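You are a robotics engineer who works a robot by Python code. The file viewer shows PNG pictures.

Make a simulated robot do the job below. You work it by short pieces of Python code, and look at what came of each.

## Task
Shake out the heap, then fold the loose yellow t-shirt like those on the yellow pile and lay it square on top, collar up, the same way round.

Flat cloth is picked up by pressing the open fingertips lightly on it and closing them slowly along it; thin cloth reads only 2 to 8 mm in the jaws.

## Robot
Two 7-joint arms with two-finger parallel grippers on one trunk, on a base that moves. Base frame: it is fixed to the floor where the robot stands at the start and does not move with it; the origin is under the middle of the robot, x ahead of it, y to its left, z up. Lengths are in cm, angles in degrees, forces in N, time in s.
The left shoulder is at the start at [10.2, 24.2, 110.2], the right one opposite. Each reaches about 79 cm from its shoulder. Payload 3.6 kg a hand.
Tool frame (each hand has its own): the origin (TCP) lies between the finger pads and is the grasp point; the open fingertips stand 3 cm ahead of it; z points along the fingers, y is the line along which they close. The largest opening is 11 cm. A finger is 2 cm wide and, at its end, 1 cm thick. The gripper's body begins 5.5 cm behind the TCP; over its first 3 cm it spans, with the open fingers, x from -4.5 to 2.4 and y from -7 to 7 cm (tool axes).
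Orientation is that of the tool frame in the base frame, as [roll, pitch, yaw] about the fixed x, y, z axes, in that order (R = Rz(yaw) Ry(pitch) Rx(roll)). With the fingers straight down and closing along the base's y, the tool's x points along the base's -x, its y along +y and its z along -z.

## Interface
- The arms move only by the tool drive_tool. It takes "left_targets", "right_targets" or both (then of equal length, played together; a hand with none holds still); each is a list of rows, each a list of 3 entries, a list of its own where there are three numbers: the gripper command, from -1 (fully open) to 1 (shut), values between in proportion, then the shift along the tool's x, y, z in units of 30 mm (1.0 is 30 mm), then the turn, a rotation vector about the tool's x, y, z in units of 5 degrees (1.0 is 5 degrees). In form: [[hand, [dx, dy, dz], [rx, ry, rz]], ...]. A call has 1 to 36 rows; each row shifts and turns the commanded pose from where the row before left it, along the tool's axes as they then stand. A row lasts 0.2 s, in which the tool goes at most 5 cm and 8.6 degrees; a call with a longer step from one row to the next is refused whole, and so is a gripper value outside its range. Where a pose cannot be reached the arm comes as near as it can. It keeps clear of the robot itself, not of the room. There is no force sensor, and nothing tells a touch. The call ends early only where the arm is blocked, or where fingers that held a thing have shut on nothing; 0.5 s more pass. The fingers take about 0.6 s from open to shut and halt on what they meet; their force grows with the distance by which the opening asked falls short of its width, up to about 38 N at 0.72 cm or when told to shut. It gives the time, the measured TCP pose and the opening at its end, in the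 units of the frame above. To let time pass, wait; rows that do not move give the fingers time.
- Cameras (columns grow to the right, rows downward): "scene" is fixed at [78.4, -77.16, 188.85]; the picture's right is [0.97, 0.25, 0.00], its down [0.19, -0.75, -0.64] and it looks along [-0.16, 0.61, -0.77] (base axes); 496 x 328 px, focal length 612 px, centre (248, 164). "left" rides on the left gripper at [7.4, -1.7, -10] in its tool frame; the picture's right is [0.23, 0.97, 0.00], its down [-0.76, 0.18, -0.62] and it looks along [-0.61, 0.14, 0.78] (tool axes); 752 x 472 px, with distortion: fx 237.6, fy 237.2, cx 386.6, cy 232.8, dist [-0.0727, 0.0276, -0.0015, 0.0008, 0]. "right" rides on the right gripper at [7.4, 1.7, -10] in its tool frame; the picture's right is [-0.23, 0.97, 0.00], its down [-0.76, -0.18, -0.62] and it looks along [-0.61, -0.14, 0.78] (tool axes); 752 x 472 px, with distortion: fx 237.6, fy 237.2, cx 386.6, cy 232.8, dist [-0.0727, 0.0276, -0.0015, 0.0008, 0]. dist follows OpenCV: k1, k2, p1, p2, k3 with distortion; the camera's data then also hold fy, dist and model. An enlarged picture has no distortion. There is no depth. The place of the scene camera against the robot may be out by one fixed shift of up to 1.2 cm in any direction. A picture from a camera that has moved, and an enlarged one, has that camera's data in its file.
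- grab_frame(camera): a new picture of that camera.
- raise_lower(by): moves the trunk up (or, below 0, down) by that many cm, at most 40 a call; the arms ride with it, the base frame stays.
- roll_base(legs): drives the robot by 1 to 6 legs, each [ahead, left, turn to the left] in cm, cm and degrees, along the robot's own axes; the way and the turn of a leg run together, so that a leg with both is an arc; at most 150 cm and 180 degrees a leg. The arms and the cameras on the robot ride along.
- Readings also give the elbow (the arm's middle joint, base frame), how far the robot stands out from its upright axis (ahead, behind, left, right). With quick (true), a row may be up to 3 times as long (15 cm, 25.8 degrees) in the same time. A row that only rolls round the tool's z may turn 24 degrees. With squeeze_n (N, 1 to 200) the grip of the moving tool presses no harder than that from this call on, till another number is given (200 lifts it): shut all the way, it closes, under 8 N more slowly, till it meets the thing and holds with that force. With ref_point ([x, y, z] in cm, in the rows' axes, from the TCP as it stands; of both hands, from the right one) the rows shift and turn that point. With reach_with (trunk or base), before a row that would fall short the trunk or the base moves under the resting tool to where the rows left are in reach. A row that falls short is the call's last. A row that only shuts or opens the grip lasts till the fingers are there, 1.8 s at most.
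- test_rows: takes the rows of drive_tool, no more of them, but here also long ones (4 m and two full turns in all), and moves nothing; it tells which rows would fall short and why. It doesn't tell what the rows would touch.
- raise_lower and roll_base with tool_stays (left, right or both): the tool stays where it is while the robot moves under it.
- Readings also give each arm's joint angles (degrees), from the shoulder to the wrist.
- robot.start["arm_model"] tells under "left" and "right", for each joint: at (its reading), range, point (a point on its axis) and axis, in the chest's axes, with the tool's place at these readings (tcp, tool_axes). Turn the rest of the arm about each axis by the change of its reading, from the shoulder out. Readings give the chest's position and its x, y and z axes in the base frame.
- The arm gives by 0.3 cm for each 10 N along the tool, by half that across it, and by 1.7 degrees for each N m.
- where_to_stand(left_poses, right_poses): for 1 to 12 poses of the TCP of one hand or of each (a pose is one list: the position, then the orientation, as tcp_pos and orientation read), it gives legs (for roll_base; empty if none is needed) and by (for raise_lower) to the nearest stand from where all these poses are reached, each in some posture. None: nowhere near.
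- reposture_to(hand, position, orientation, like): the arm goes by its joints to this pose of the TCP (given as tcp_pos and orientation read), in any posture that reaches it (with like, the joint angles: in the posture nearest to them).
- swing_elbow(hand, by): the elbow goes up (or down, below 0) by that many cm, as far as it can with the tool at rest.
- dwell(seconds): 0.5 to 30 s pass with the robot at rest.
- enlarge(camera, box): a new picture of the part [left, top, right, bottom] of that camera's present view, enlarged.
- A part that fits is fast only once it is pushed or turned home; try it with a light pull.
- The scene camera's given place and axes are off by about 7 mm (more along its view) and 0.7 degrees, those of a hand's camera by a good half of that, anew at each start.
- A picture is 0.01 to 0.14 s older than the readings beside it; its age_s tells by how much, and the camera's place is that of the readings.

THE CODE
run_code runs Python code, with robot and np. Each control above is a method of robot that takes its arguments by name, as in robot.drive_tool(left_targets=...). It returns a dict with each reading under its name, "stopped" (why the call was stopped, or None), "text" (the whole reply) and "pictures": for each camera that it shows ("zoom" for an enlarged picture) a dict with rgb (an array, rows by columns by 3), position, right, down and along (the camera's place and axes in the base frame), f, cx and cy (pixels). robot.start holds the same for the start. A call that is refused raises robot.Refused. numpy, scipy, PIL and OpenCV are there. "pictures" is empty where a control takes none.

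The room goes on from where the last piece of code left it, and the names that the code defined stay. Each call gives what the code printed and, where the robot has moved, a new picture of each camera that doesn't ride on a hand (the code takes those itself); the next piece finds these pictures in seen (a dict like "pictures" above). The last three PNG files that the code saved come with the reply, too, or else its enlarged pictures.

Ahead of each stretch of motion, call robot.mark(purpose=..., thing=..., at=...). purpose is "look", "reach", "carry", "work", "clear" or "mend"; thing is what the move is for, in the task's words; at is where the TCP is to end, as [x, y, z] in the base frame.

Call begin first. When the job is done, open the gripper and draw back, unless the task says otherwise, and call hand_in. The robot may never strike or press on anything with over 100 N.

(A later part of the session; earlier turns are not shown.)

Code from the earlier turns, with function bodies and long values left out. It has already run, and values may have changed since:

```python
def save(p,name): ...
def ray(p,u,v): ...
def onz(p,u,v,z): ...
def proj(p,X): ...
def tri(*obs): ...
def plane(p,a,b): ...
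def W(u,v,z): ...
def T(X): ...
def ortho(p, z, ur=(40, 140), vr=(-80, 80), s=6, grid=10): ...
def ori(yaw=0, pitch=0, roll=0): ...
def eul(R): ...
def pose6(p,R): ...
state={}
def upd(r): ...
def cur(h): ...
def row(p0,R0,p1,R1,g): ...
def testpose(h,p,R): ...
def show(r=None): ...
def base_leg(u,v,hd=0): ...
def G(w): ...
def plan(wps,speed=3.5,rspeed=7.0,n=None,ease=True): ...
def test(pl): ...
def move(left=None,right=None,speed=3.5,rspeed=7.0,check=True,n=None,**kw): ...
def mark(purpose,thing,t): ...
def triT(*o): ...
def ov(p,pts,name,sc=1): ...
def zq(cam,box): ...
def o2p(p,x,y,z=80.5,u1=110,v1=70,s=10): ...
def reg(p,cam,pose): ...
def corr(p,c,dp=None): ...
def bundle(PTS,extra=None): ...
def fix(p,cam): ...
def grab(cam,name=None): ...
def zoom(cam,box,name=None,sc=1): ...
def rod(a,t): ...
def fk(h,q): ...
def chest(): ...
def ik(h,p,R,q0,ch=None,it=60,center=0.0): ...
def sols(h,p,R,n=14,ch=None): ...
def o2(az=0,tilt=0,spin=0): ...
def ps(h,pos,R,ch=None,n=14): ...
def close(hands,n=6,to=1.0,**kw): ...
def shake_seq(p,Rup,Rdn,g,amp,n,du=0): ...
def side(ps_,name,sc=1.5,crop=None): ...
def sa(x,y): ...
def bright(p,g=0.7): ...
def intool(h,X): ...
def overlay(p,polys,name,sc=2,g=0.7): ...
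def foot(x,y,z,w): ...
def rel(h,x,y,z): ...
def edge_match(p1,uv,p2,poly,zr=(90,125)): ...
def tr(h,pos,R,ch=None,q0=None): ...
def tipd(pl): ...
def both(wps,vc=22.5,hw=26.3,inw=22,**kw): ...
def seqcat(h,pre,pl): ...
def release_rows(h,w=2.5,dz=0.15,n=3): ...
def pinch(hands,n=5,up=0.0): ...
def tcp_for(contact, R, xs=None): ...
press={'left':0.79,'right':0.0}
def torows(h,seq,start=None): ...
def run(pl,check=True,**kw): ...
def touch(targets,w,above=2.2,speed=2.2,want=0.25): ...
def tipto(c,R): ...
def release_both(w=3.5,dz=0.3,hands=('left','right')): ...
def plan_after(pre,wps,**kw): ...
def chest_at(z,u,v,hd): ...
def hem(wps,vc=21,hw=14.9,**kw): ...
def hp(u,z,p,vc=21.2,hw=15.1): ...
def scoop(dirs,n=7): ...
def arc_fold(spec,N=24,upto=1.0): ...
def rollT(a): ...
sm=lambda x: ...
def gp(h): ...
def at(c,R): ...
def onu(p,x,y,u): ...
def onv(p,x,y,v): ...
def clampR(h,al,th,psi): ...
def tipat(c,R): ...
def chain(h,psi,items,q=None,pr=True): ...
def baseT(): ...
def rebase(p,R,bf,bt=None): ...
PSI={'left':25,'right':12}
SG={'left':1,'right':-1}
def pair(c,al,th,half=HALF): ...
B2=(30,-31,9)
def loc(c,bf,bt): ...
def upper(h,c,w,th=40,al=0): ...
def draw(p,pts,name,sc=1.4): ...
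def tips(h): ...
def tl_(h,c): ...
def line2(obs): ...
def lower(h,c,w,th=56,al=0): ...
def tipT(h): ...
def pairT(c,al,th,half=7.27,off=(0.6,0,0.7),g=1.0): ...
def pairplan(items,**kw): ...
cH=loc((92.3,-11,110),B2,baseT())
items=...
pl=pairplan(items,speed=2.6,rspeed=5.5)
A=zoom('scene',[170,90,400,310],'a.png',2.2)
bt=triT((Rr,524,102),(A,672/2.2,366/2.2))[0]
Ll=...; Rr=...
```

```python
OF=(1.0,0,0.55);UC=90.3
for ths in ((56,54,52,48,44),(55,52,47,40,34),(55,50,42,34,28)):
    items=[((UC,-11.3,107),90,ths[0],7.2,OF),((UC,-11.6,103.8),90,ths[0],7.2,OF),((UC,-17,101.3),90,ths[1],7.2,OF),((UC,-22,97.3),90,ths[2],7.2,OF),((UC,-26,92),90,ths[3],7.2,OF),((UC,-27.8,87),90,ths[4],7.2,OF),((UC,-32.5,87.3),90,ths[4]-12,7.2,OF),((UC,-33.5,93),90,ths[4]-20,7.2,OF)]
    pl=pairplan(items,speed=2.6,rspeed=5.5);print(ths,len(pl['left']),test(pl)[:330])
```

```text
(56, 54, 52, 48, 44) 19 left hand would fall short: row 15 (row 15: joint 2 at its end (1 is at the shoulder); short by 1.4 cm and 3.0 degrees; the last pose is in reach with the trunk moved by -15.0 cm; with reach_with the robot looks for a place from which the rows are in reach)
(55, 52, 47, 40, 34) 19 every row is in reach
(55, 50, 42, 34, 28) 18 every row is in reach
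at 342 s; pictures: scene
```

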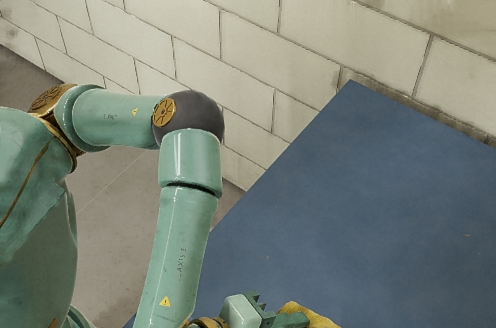

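```python
mark('carry','folded yellow t-shirt, laid on the yellow pile',pairT((UC,-27.8,87),90,38,7.2,OF)['left'][0])
pl=pairplan([((UC+0.3,-11.5,107),90,57,7.2,OF),((UC,-11.9,104.2),90,55,7.2,OF)],speed=1.6)
run(pl);show();print(tipT('left'),tipT('right'))
Ll=grab('left','a.png');Rr=grab('right','b.png')
ortho(Rr,85.6,ur=(76,108),vr=(-30,2),s=24,grid=2).save('c.png')
```

```text
left T [ 82.8 -14.2 106.3] fing [ 0.42  0.74 -0.52] y [0.   0.57 0.82] w 0.75 elb [ 64.  -4. 127.] q [132.5, -1.4, -116.0, 93.2, 131.6, -136.9, 112.6]
right T [ 96.9 -14.4 105.9] fing [ 0.21  0.8  -0.56] y [ 0.   -0.58 -0.82] w 0.75 elb [ 74. -49. 106.] q [88.1, 7.3, -51.1, 61.8, 100.2, -73.2, -102.7]
t 343.4 base [ 30.1 -30.1] 8.9 out [74.0, 32.0, 30.0, 34.0] chest [ 37.9 -28.9 112.5] [-23.9, 52.4] stopped None
[ 84.06752061 -11.9846272  104.74885728] [ 97.52992314 -11.99655438 104.183811  ]
at 344 s; pictures: scene, a.png, b.png, c.png
```

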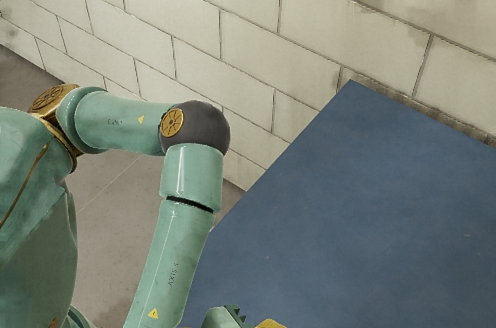

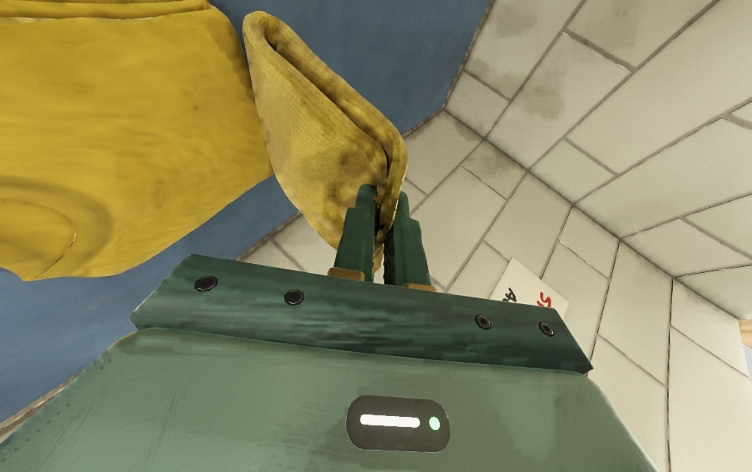

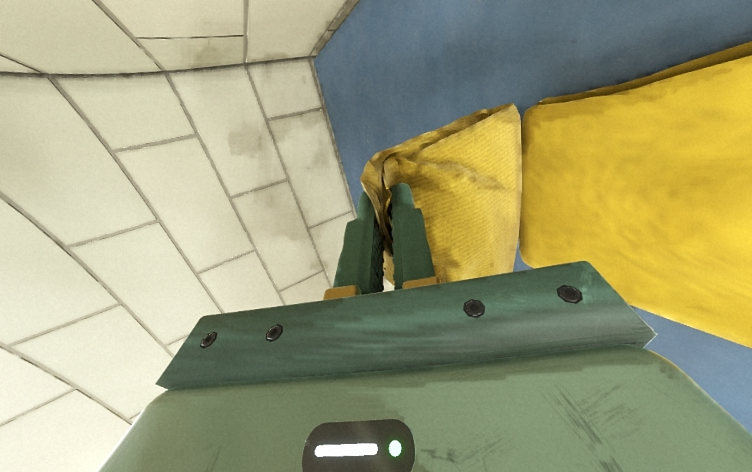

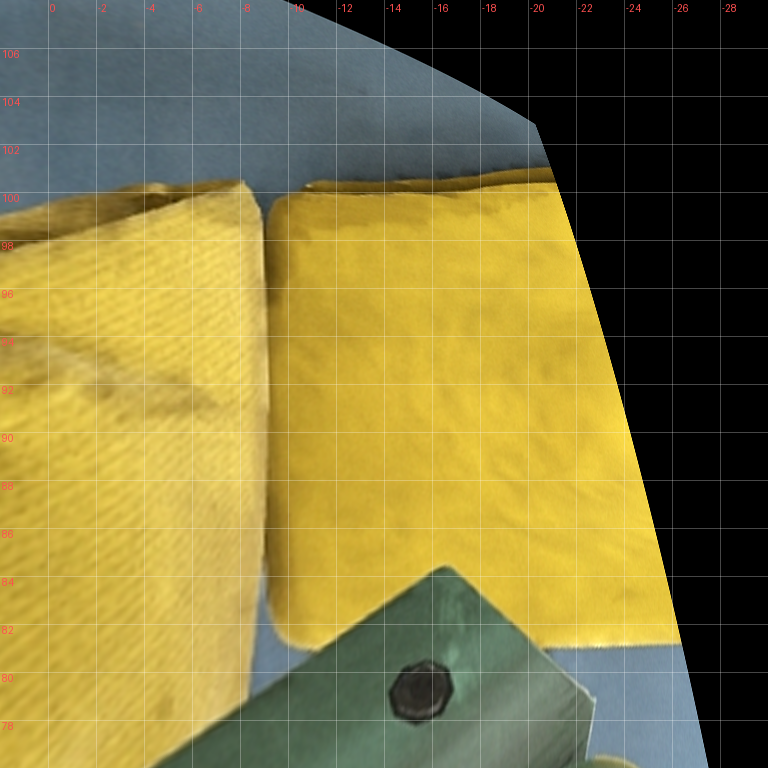

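```python
ZL=zoom('left',[120,0,330,150],'a.png',1.3)
ortho(Ll,85.9,ur=(76,108),vr=(-38,2),s=22,grid=2).save('b.png')
print(T(Ll['position']).round(1),[T(onz(Ll,250,13,z)).round(1).tolist() for z in (86,87,88)],[T(onz(Ll,214,12,z)).round(1).tolist() for z in (85,85.5,86)])
```

```text
[ 71.6 -20.1 108.6] [[82.2, -7.3, 86.0], [81.8, -7.9, 87.0], [81.3, -8.4, 88.0]] [[82.3, -9.6, 85.0], [82.0, -9.9, 85.5], [81.8, -10.1, 86.0]]
at 346 s; pictures: a.png, b.png
```

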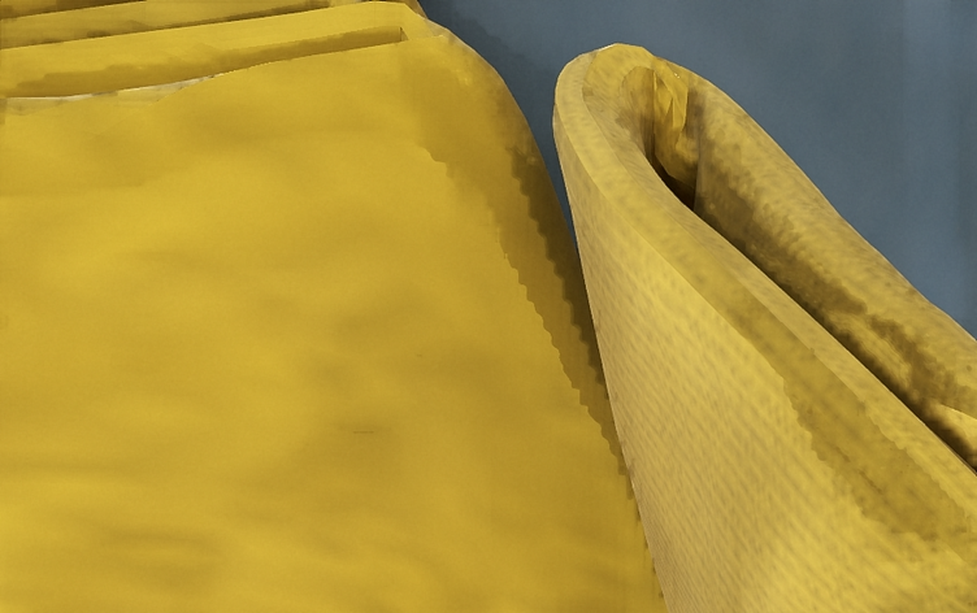

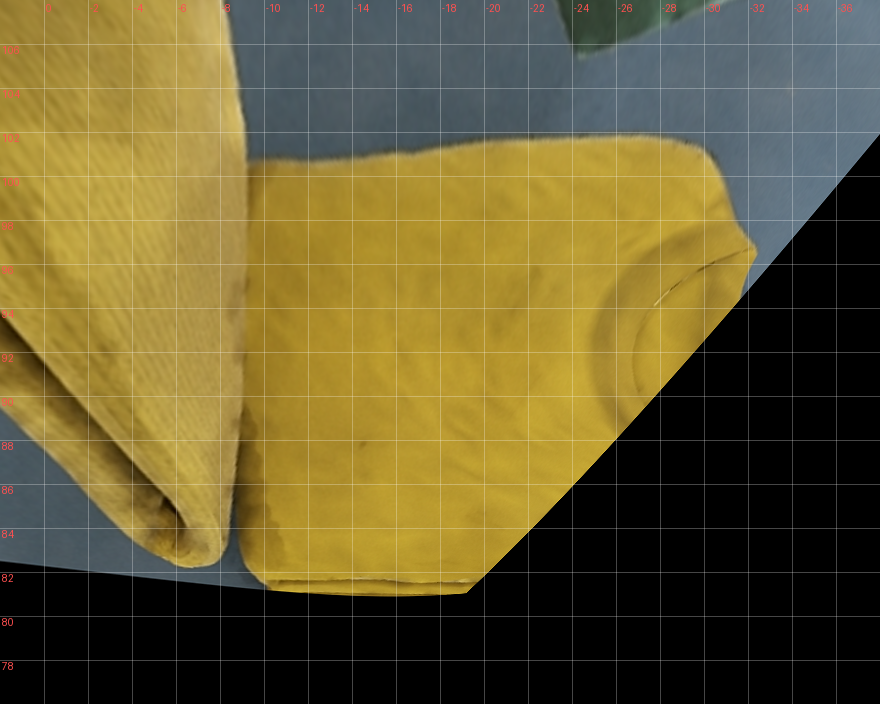

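```python
pl=pairplan([((UC,-13.1,104.0),90,55,7.2,OF),((UC+0.1,-17.4,101.9),90,53,7.2,OF),((UC+0.2,-22.7,97.4),90,49,7.2,OF)],speed=1.5)
run(pl);show();print(tipT('left'),tipT('right'))
Ll=grab('left','a.png');Rr=grab('right','b.png')
ZL=zoom('left',[200,0,440,200],'c.png',1.3)
```

```text
left T [ 83.  -24.7  99.7] fing [ 0.42  0.68 -0.6 ] y [-0.    0.66  0.75] w 0.72 elb [ 65. -12. 121.] q [122.0, -18.0, -114.8, 75.2, 129.4, -132.9, 114.3]
right T [ 97.  -24.9  99.3] fing [ 0.2   0.74 -0.64] y [-0.   -0.65 -0.76] w 0.75 elb [ 73. -58. 102.] q [79.0, 22.1, -50.1, 74.3, 103.4, -78.0, -105.1]
t 351.4 base [ 30.1 -30.1] 8.9 out [72.0, 32.0, 31.0, 42.0] chest [ 37.8 -28.9 112.7] [-23.9, 52.4] stopped None
[ 84.30136273 -22.70342994  97.91660938] [ 97.6298828  -22.654851    97.40623079]
at 352 s; pictures: scene, a.png, b.png, c.png
```

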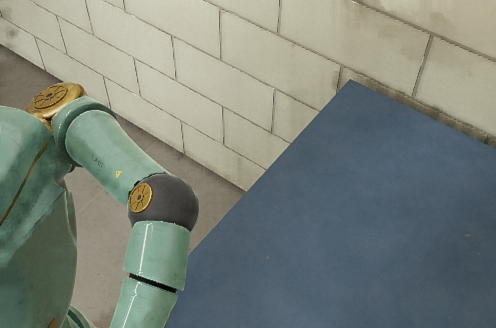

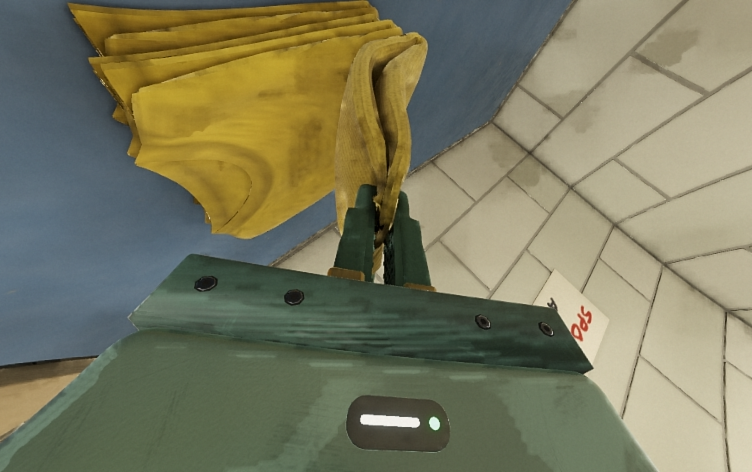

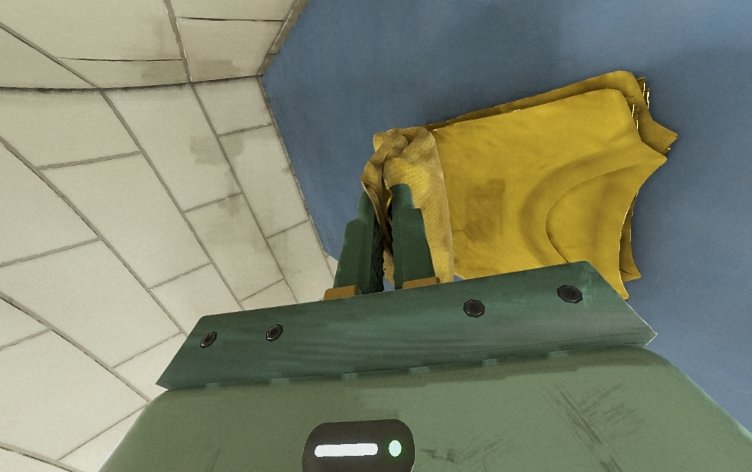

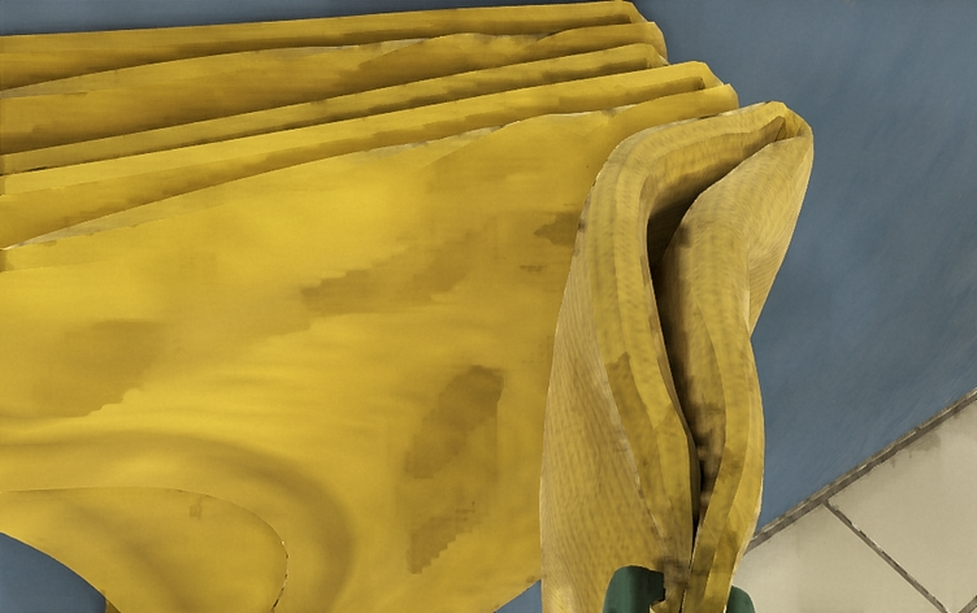

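```python
print(T(Ll['position']).round(1),T(Rr['position']).round(1))
print('packet near fold',[T(onz(ZL,797/1.3,112/1.3,z)).round(1).tolist() for z in (85.5,86.2,87)])
print('packet near edge',[T(onz(ZL,700/1.3,119/1.3,z)).round(1).tolist() for z in (85.5,86.2,87)])
print('pile top corner',[T(onz(ZL,737/1.3,95/1.3,z)).round(1).tolist() for z in (84.5,85,85.5)])
print('packet far fold',[T(onz(Rr,375,136,z)).round(1).tolist() for z in (86,87,88)])
print('pile far shoulder',triT((Rr,622,91),(Ll,243,238)),'far tip',triT((Rr,666,158),(Ll,213,233)),'near tip',triT((Rr,627,299),(Ll,135,163)))
ortho(Rr,85.6,ur=(76,108),vr=(-38,-2),s=24,grid=2).save('b.png');ortho(Ll,85.9,ur=(76,108),vr=(-38,-2),s=24,grid=2).save('a.png')
```

```text
[ 71.9 -30.4 102.7] [102.4 -34.1 105.3]
packet near fold [[83.1, -5.3, 85.5], [82.6, -6.4, 86.2], [82.1, -7.5, 87.0]]
packet near edge [[82.6, -10.4, 85.5], [82.2, -11.2, 86.2], [81.7, -12.1, 87.0]]
pile top corner [[82.8, -7.6, 84.5], [82.5, -8.2, 85.0], [82.2, -8.8, 85.5]]
packet far fold [[100.0, -6.1, 86.0], [100.2, -7.5, 87.0], [100.3, -9.0, 88.0]]
pile far shoulder (array([100.64, -30.46,  85.67]), [0.01, 0.01]) far tip (array([ 96.85, -32.66,  85.57]), [0.18, 0.18]) near tip (array([ 86.21, -33.02,  85.45]), [0.14, 0.14])
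at 352 s; pictures: b.png, a.png
```

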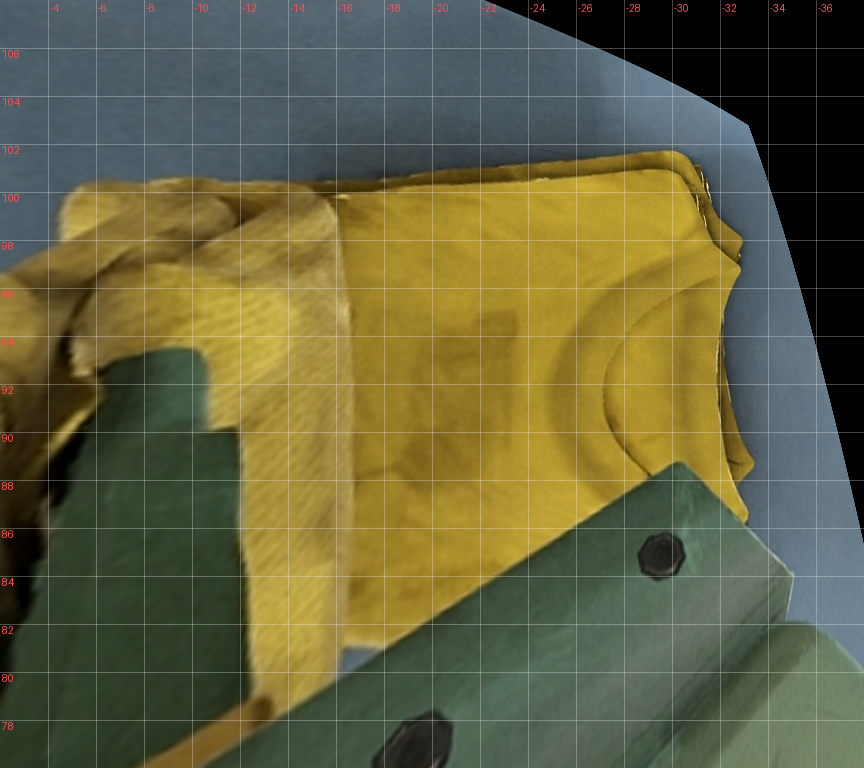

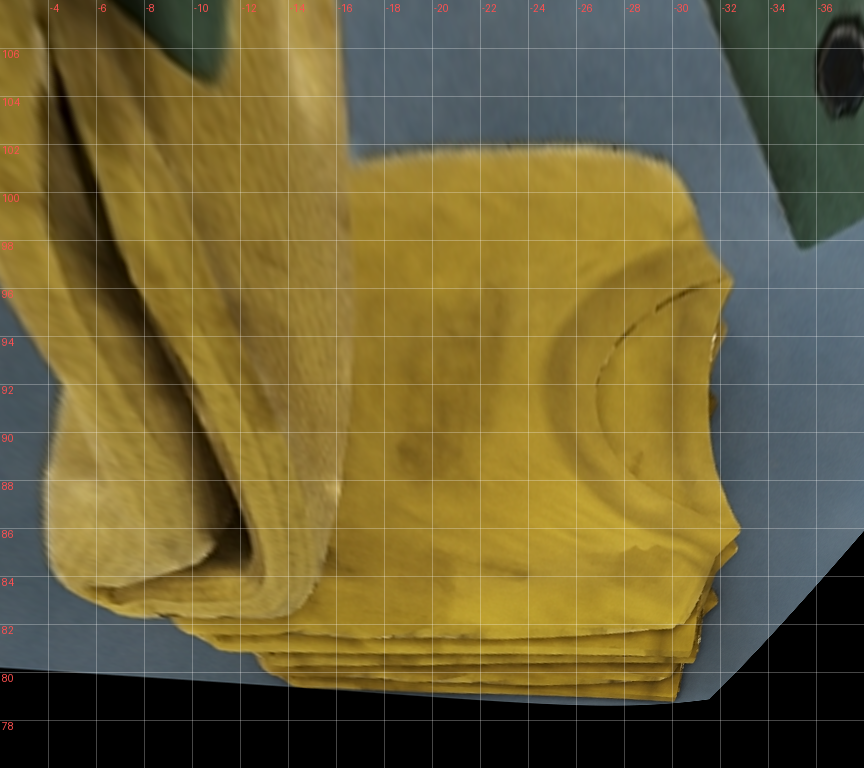

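```python
pl=pairplan([((90.7,-24.7,96.6),90,47,7.2,OF),((90.95,-27.0,92.2),90,43,7.25,OF),((91.1,-27.9,88.2),90,39,7.3,OF)],speed=1.4)
run(pl);show();print(tipT('left'),tipT('right'))
Ll=grab('left');Rr=grab('right')
ZL=zoom('left',[280,30,600,260],'a.png',1.3);ZR=zoom('right',[230,60,520,280],'b.png',1.3)
```

```text
left T [ 83.6 -29.6  90.9] fing [ 0.42  0.57 -0.7 ] y [-0.01  0.78  0.63] w 0.72 elb [ 66. -15. 113.] q [105.2, -22.5, -110.7, 64.3, 113.3, -127.1, 113.7]
right T [ 97.7 -29.8  90.5] fing [ 0.21  0.61 -0.76] y [-0.   -0.78 -0.63] w 0.72 elb [ 72. -60. 100.] q [73.6, 25.6, -52.8, 73.0, 98.7, -78.9, -110.5]
t 357.2 base [ 30.1 -30.1] 8.9 out [72.0, 32.0, 31.0, 44.0] chest [ 37.9 -28.9 112.6] [-23.9, 52.4] stopped None
[ 84.86016114 -27.86697059  88.79255416] [ 98.356531   -27.93634969  88.24345689]
at 357 s; pictures: scene, a.png, b.png
```

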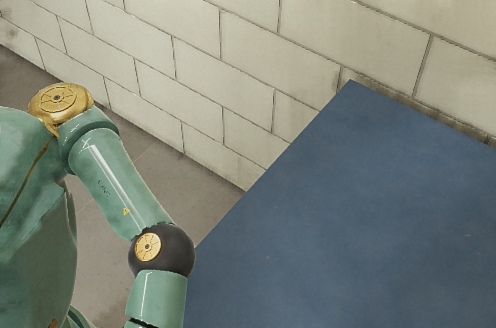

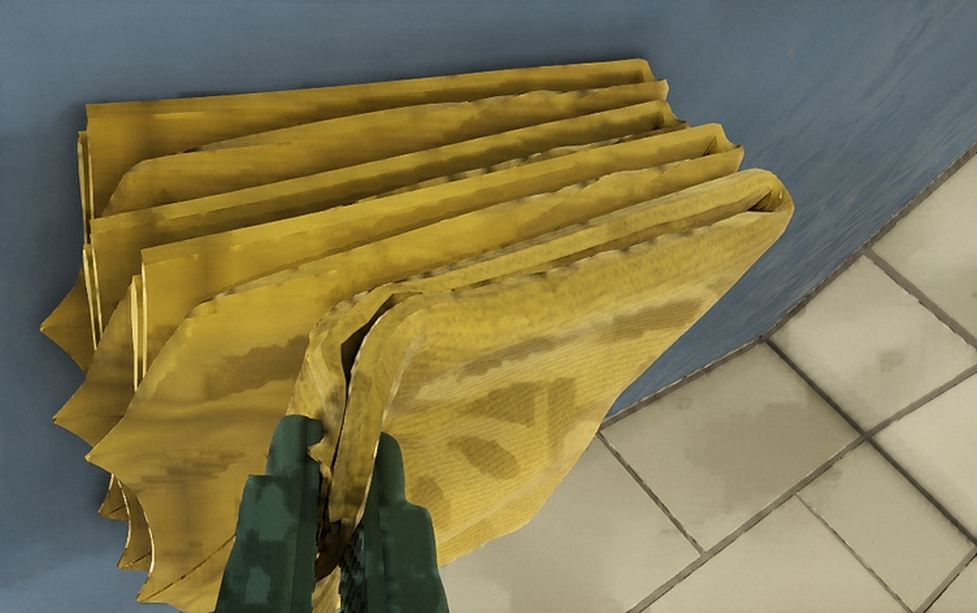

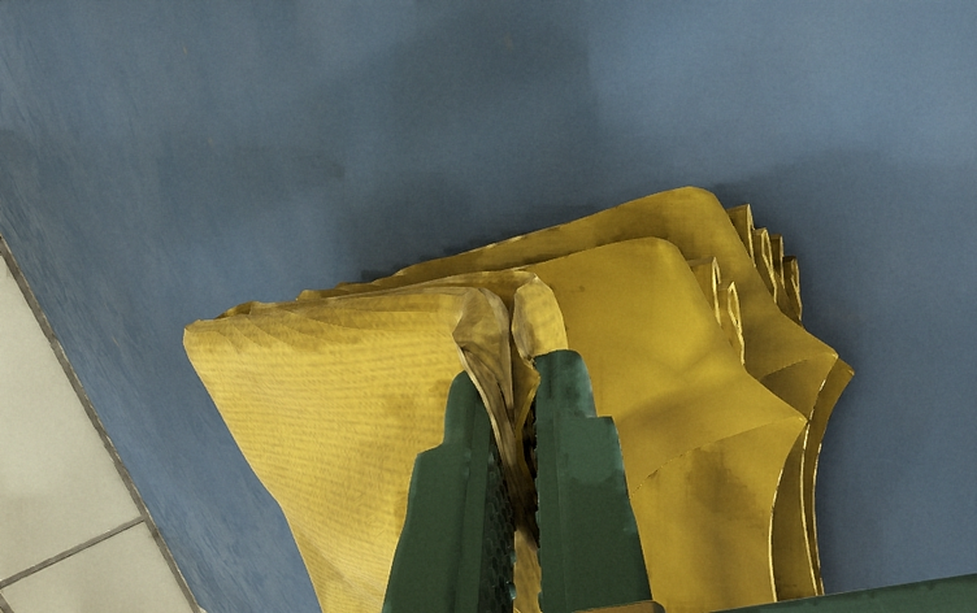

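```python
print(T(Ll['position']).round(1),T(Rr['position']).round(1))
for u in (81.7,82.2):
    print('u',u,'packet fold',onu(ZL,792/1.3,200/1.3,u),'packet bottom',onu(ZL,750/1.3,170/1.3,u),'pile fold top',onu(ZL,743/1.3,150/1.3,u),'pile shoulder',onu(ZL,190/1.3,315/1.3,u),'pile hem',onu(ZL,142/1.3,250/1.3,u))
print('far fold',[T(onz(ZR,184/1.3,335/1.3,z)).round(1).tolist() for z in (87,87.7,88.4)])
print('far edge mid',[T(onz(ZR,400/1.3,283/1.3,z)).round(1).tolist() for z in (86,86.7)],'pile',T(onz(ZR,600/1.3,247/1.3,85.6)).round(1))
```

```text
[ 72.5 -34.7  94.7] [103.  -37.9  98.1]
u 81.7 packet fold [ 81.7 -10.   88.6] packet bottom [ 81.7 -10.3  86.9] pile fold top [81.7 -9.5 86.1] pile shoulder [ 81.7 -30.4  86.2] pile hem [ 81.7 -30.4  84.2]
u 82.2 packet fold [82.2 -8.6 88.3] packet bottom [82.2 -9.  86.5] pile fold top [82.2 -8.2 85.6] pile shoulder [ 82.2 -30.1  85.7] pile hem [ 82.2 -30.2  83.6]
far fold [[99.5, -4.2, 87.0], [99.7, -6.3, 87.7], [99.9, -8.5, 88.4]]
far edge mid [[100.7, -21.1, 86.0], [100.8, -22.1, 86.7]] pile [100.9 -28.5  85.6]
at 357 s; pictures: none, as the robot has not moved
```

```python
UH={'left':84.85,'right':98.38};DZ={'left':0.6,'right':0.0}
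pl={h:[] for h in SG}
seq=[(-28.2,87.5,0.72,38,1),(-28.2,86.95,0.72,37,1),(-28.5,86.9,1.3,37,0),(-29.0,86.85,1.9,36,0),(-29.6,86.85,2.5,34,0),(-30.4,86.85,2.8,31,0),(-31.5,86.85,2.8,28,0),(-32.8,86.9,2.8,24,0),(-34.1,87.1,2.8,20,0),(-35.2,87.7,2.8,16,0),(-35.7,89.3,3.0,13,0),(-35.7,91.8,3.4,11,0),(-35.5,94.3,4,10,0),(-35.3,95.5,4.5,10,0)]
for v,z,w,th,shut in seq:
    for h in SG:
        p,R=lower(h,(UH[h],v,z+DZ[h]),w,th,90);pl[h].append((p,R,1.0 if shut else G(w)))
print(test(pl))
r=run({h:pl[h][:2] for h in pl})
if r is not None:
    mark('clear','folded yellow t-shirt on the yellow pile',tuple(T(pl['left'][-1][0])))
    r=run({h:pl[h][2:] for h in pl});show()
Ll=grab('left','a.png');Rr=grab('right','b.png')
```

```text
every row is in reach
left T [ 83.6 -33.4  99.2] fing [ 0.42  0.16 -0.89] y [-0.    0.99  0.17] w 4.47 elb [ 67.  -9. 117.] q [111.1, -11.3, -92.3, 76.0, 109.9, -112.5, 112.7]
right T [ 97.9 -33.4  98.8] fing [ 0.2   0.16 -0.97] y [-0.   -0.99 -0.17] w 4.55 elb [ 75. -57. 110.] q [95.2, 21.7, -66.7, 67.8, 109.0, -112.2, -90.9]
t 361.3 base [ 30.1 -30.1] 8.9 out [73.0, 32.0, 30.0, 41.0] chest [ 37.9 -28.9 112.5] [-23.9, 52.4] stopped None
at 361 s; pictures: scene, a.png, b.png
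```

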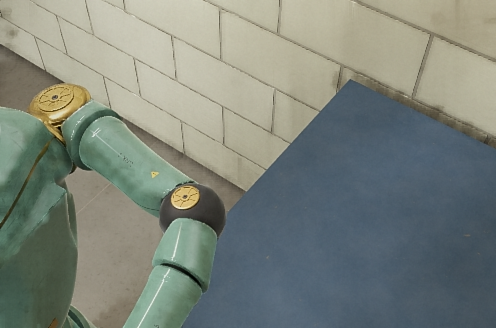

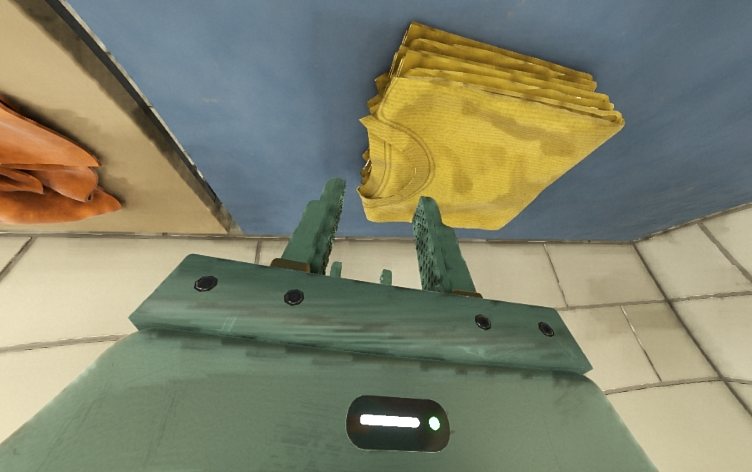

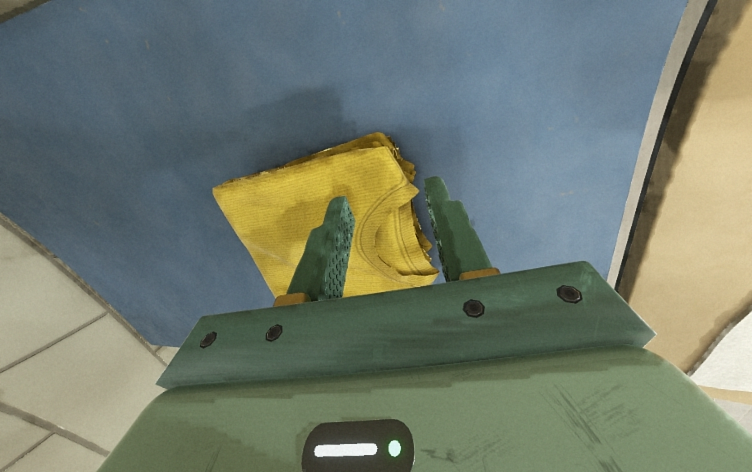

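```python
ZL=zoom('left',[335,5,645,245],'a.png',1.45);ZR=zoom('right',[195,110,465,310],'b.png',1.45)
ortho(ZL,87.5,ur=(76,108),vr=(-38,-2),s=24,grid=2).save('c.png')
for nm,o in (('far shoulder',((Rr,388,147),(Ll,372,221))),('far tip',((Rr,418,192),(Ll,357,191))),('near tip',((Rr,439,271),(Ll,359,120))),('far fold',((Rr,213,190),(Ll,499,229)))):
    print(nm,triT(*o))
print(T(Ll['position']).round(1),T(Rr['position']).round(1))
```

```text
far shoulder (array([100.67, -31.21,  89.12]), [0.66, 0.66])
far tip (array([ 95.96, -33.28,  87.78]), [0.2, 0.2])
near tip (array([ 86.2 , -34.1 ,  87.49]), [0.14, 0.14])
far fold (array([100.31, -11.02,  89.75]), [0.53, 0.53])
[ 72.5 -36.1 105.1] [103.3 -36.8 109.4]
at 361 s; pictures: a.png, b.png, c.png
```

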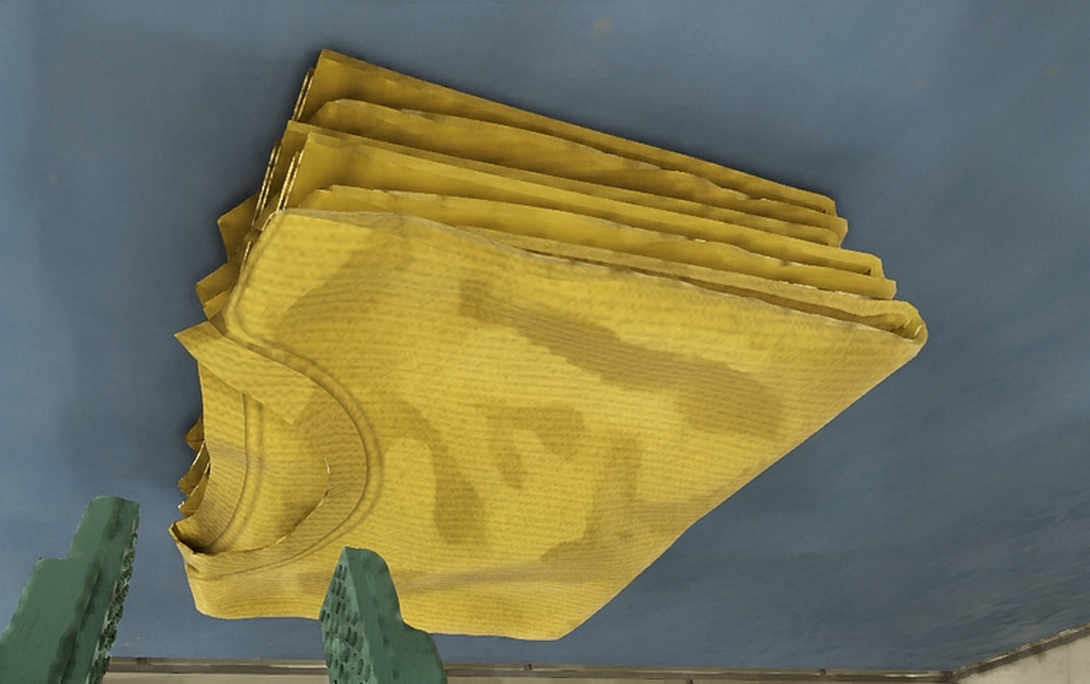

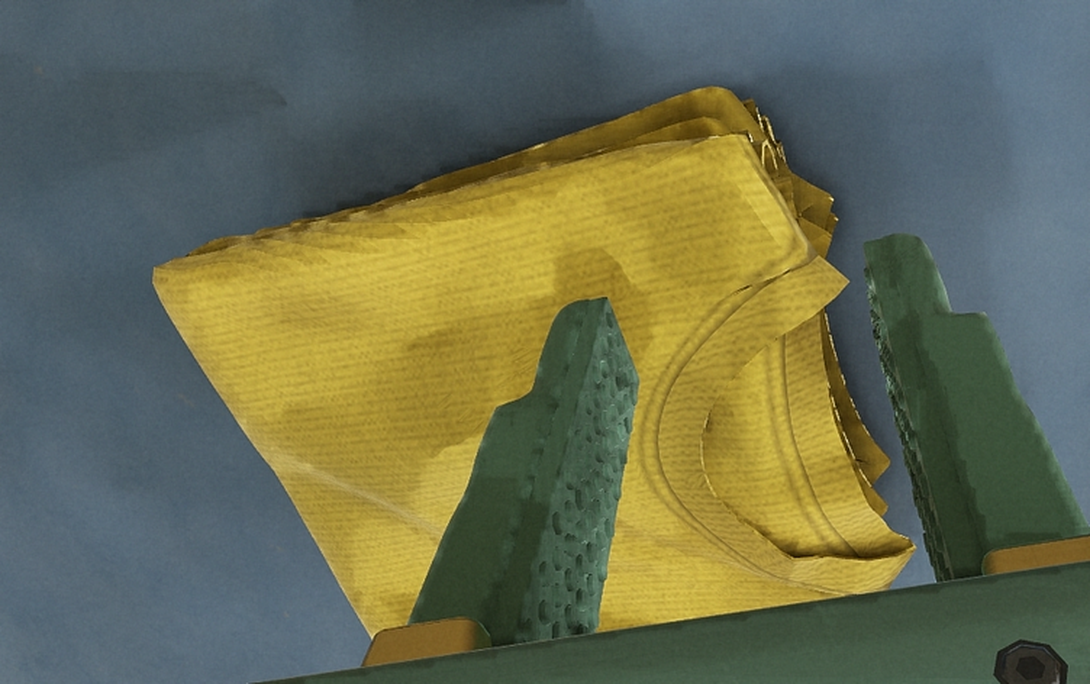

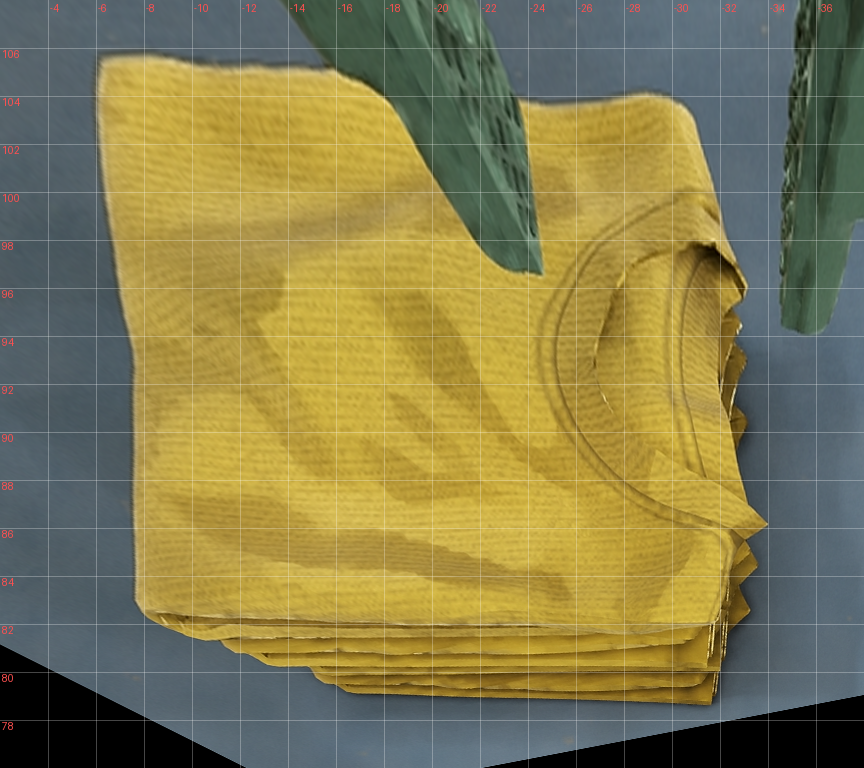

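```python
Rp_=clampR('left',90,0,0);PSI['left']=28;Rp_=clampR('left',90,0,28);PSI['left']=25
tp=np.array(tcp_for((99.3,-15.8,87.0),Rp_))
Rr_=clampR('right',70,10,12)
mark('work','far side fold of the yellow t-shirt, patted flat',tuple(tp))
pl=plan({'left':[((88,-24,100),Rp_,G(7)),(tuple(tp+[0,0,6]),Rp_,G(8))],'right':[((93,-44,103),None,G(7)),((84,-50,105),Rr_,G(9))]},speed=3.2)
r=run(pl)
if r is not None:
    run(plan({'left':[(tuple(tp),Rp_,G(8))]},speed=1.6));print('press',press,T(state['left_tcp_pos'])-tp)
    ZP_=zoom('left',[230,60,560,280],'a.png',1.3)
    run(plan({'left':[(tuple(tp+[0,0,4]),Rp_,G(8)),(tuple(tp+[-8,0,13]),Rp_,G(9))]},speed=2.6));show()
Ll=grab('left','b.png');Rr=grab('right','c.png')
```

```text
press {'left': 0.35863281491592147, 'right': 0.0} [-0.01831507 -0.1178345   0.35863281]
left T [ 90.7 -15.8 103.2] fing [ 0.47  0.01 -0.88] y [-0.01  1.    0.  ] w 8.97 elb [ 65.   7. 115.] q [106.1, 18.3, -81.4, 86.5, 101.3, -103.4, 91.0]
right T [ 84.  -50.1 104.9] fing [ 0.26  0.09 -0.96] y [-0.34 -0.93 -0.17] w 8.85 elb [ 65. -75. 114.] q [103.3, 60.7, -70.1, 115.2, 129.5, -120.4, -55.1]
t 367.6 base [ 30.1 -30.1] 8.9 out [65.0, 32.0, 38.0, 57.0] chest [ 37.9 -28.9 112.6] [-23.9, 52.4] stopped None
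at 368 s; pictures: scene, a.png, b.png, c.png
```

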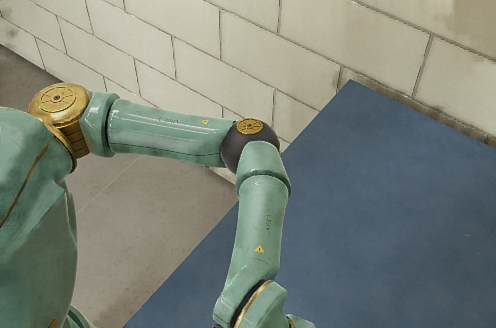

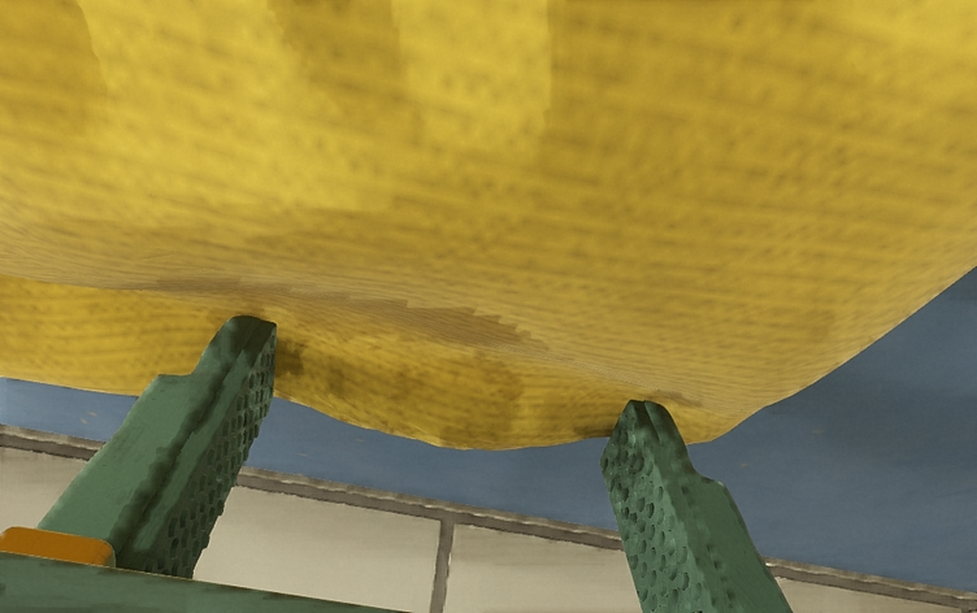

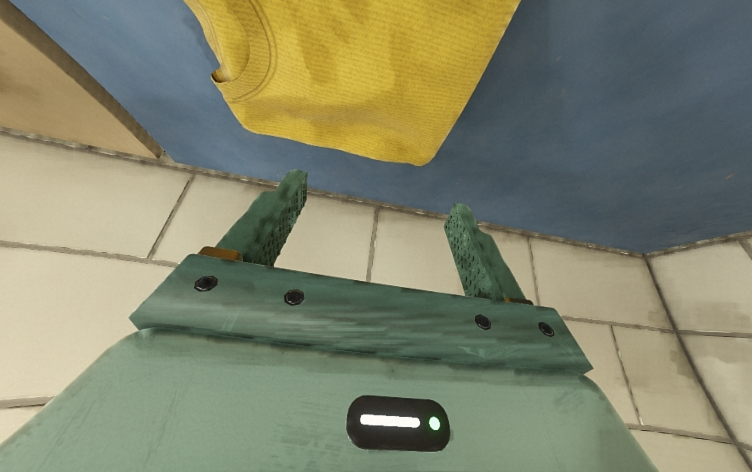

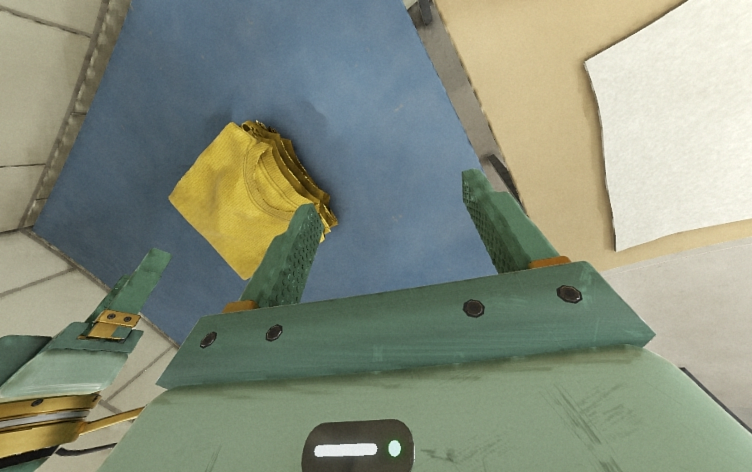

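```python
print('far fold',triT((Ll,424,165),(Rr,169,199)),'far shoulder',triT((Ll,246,130),(Rr,231,122)))
Lprev=Ll
mark('clear','yellow pile',(72,-14,105))
r=move(left=[((72,-14,105),clampR('left',88,0,22),G(10))],speed=3.5);show()
Ll=grab('left');ZR=zoom('right',[150,100,360,300],'b.png',1.4)
pts=proj(Ll,[W(u,v,z) for u in (79,104) for v in (-36,-5) for z in (80,89)]);box=[max(0,pts[:,0].min()),max(0,pts[:,1].min()),min(752,pts[:,0].max()),min(472,pts[:,1].max())];print(box)
ZL=zoom('left',box,'a.png',1.4)
ortho(ZR,88,ur=(76,108),vr=(-38,-2),s=24,grid=2).save('c.png')
```

```text
far fold (array([100.48, -10.14,  88.41]), [0.59, 0.59]) far shoulder (array([101.17, -31.22,  88.2 ]), [0.64, 0.64])
left T [ 72. -14. 105.] fing [ 0.37 -0.02 -0.93] y [ 0.03  1.   -0.  ] w 9.97 elb [ 59.  15. 120.] q [118.4, 34.7, -85.0, 126.9, 123.1, -109.4, 117.0]
right T [ 84.  -50.1 104.9] fing [ 0.26  0.09 -0.96] y [-0.34 -0.93 -0.17] w 8.85 elb [ 65. -75. 114.] q [103.2, 60.7, -70.1, 115.2, 129.4, -120.4, -55.1]
t 369.5 base [ 30.1 -30.1] 8.9 out [54.0, 32.0, 46.0, 57.0] chest [ 37.9 -28.9 112.6] [-23.9, 52.4] stopped None
[np.float64(182.82076195903903), np.float64(63.4466230026153), np.float64(457.0375880266616), np.float64(248.6938306114402)]
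at 370 s; pictures: scene, b.png, a.png, c.png
```

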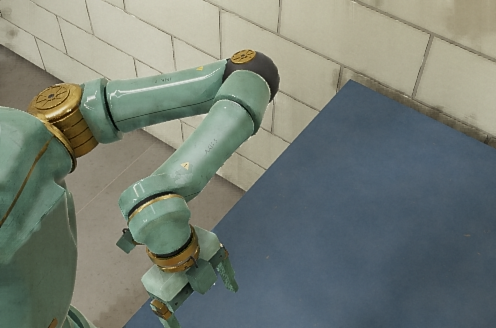

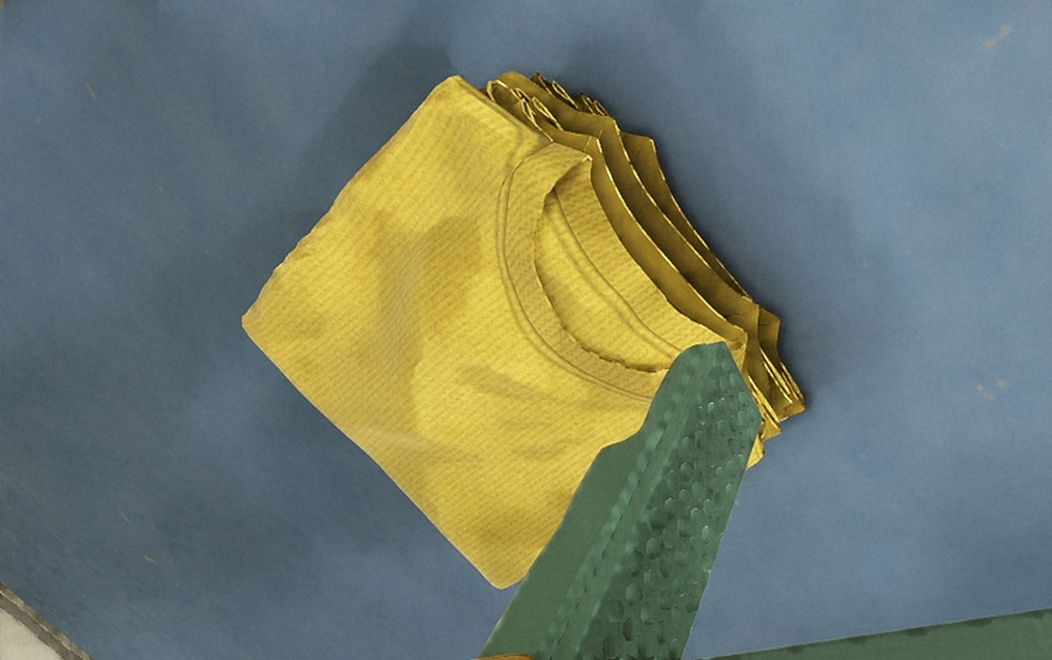

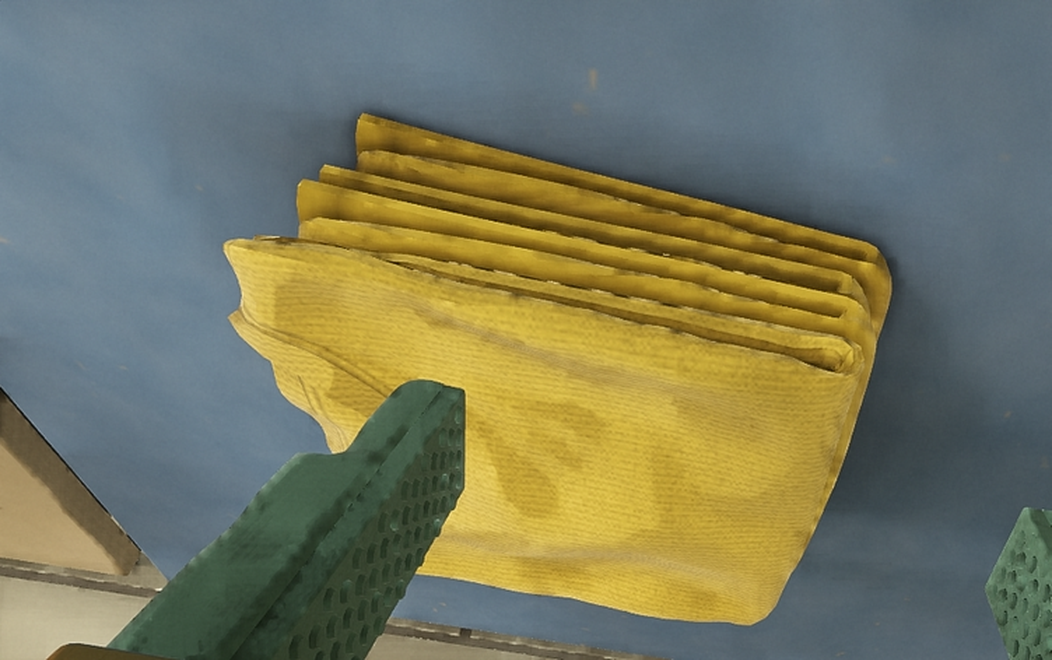

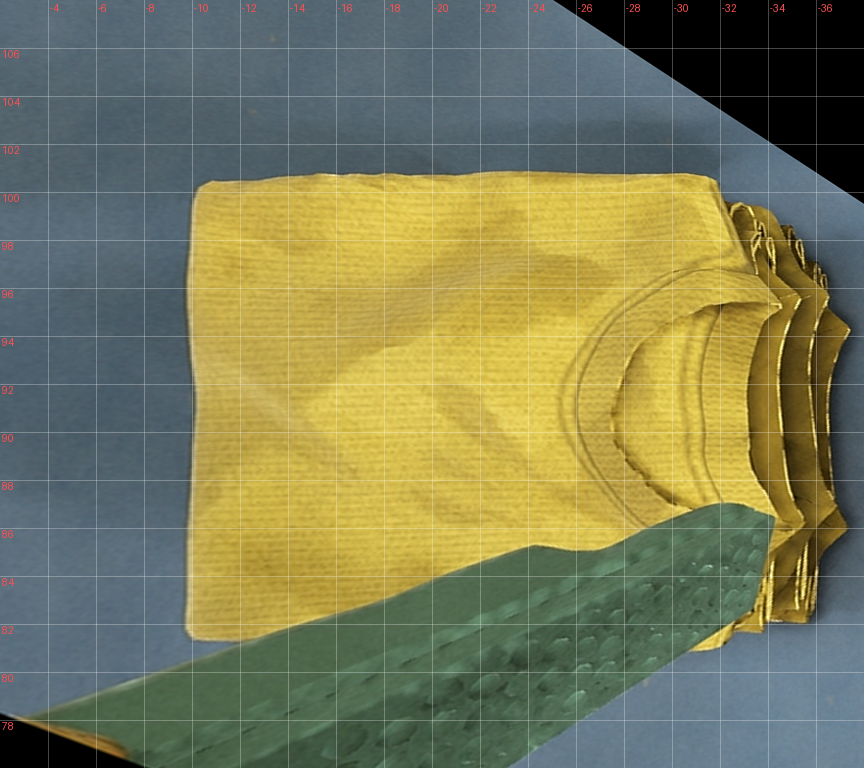

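Request:
hand_in()

```text
Handed in.
```

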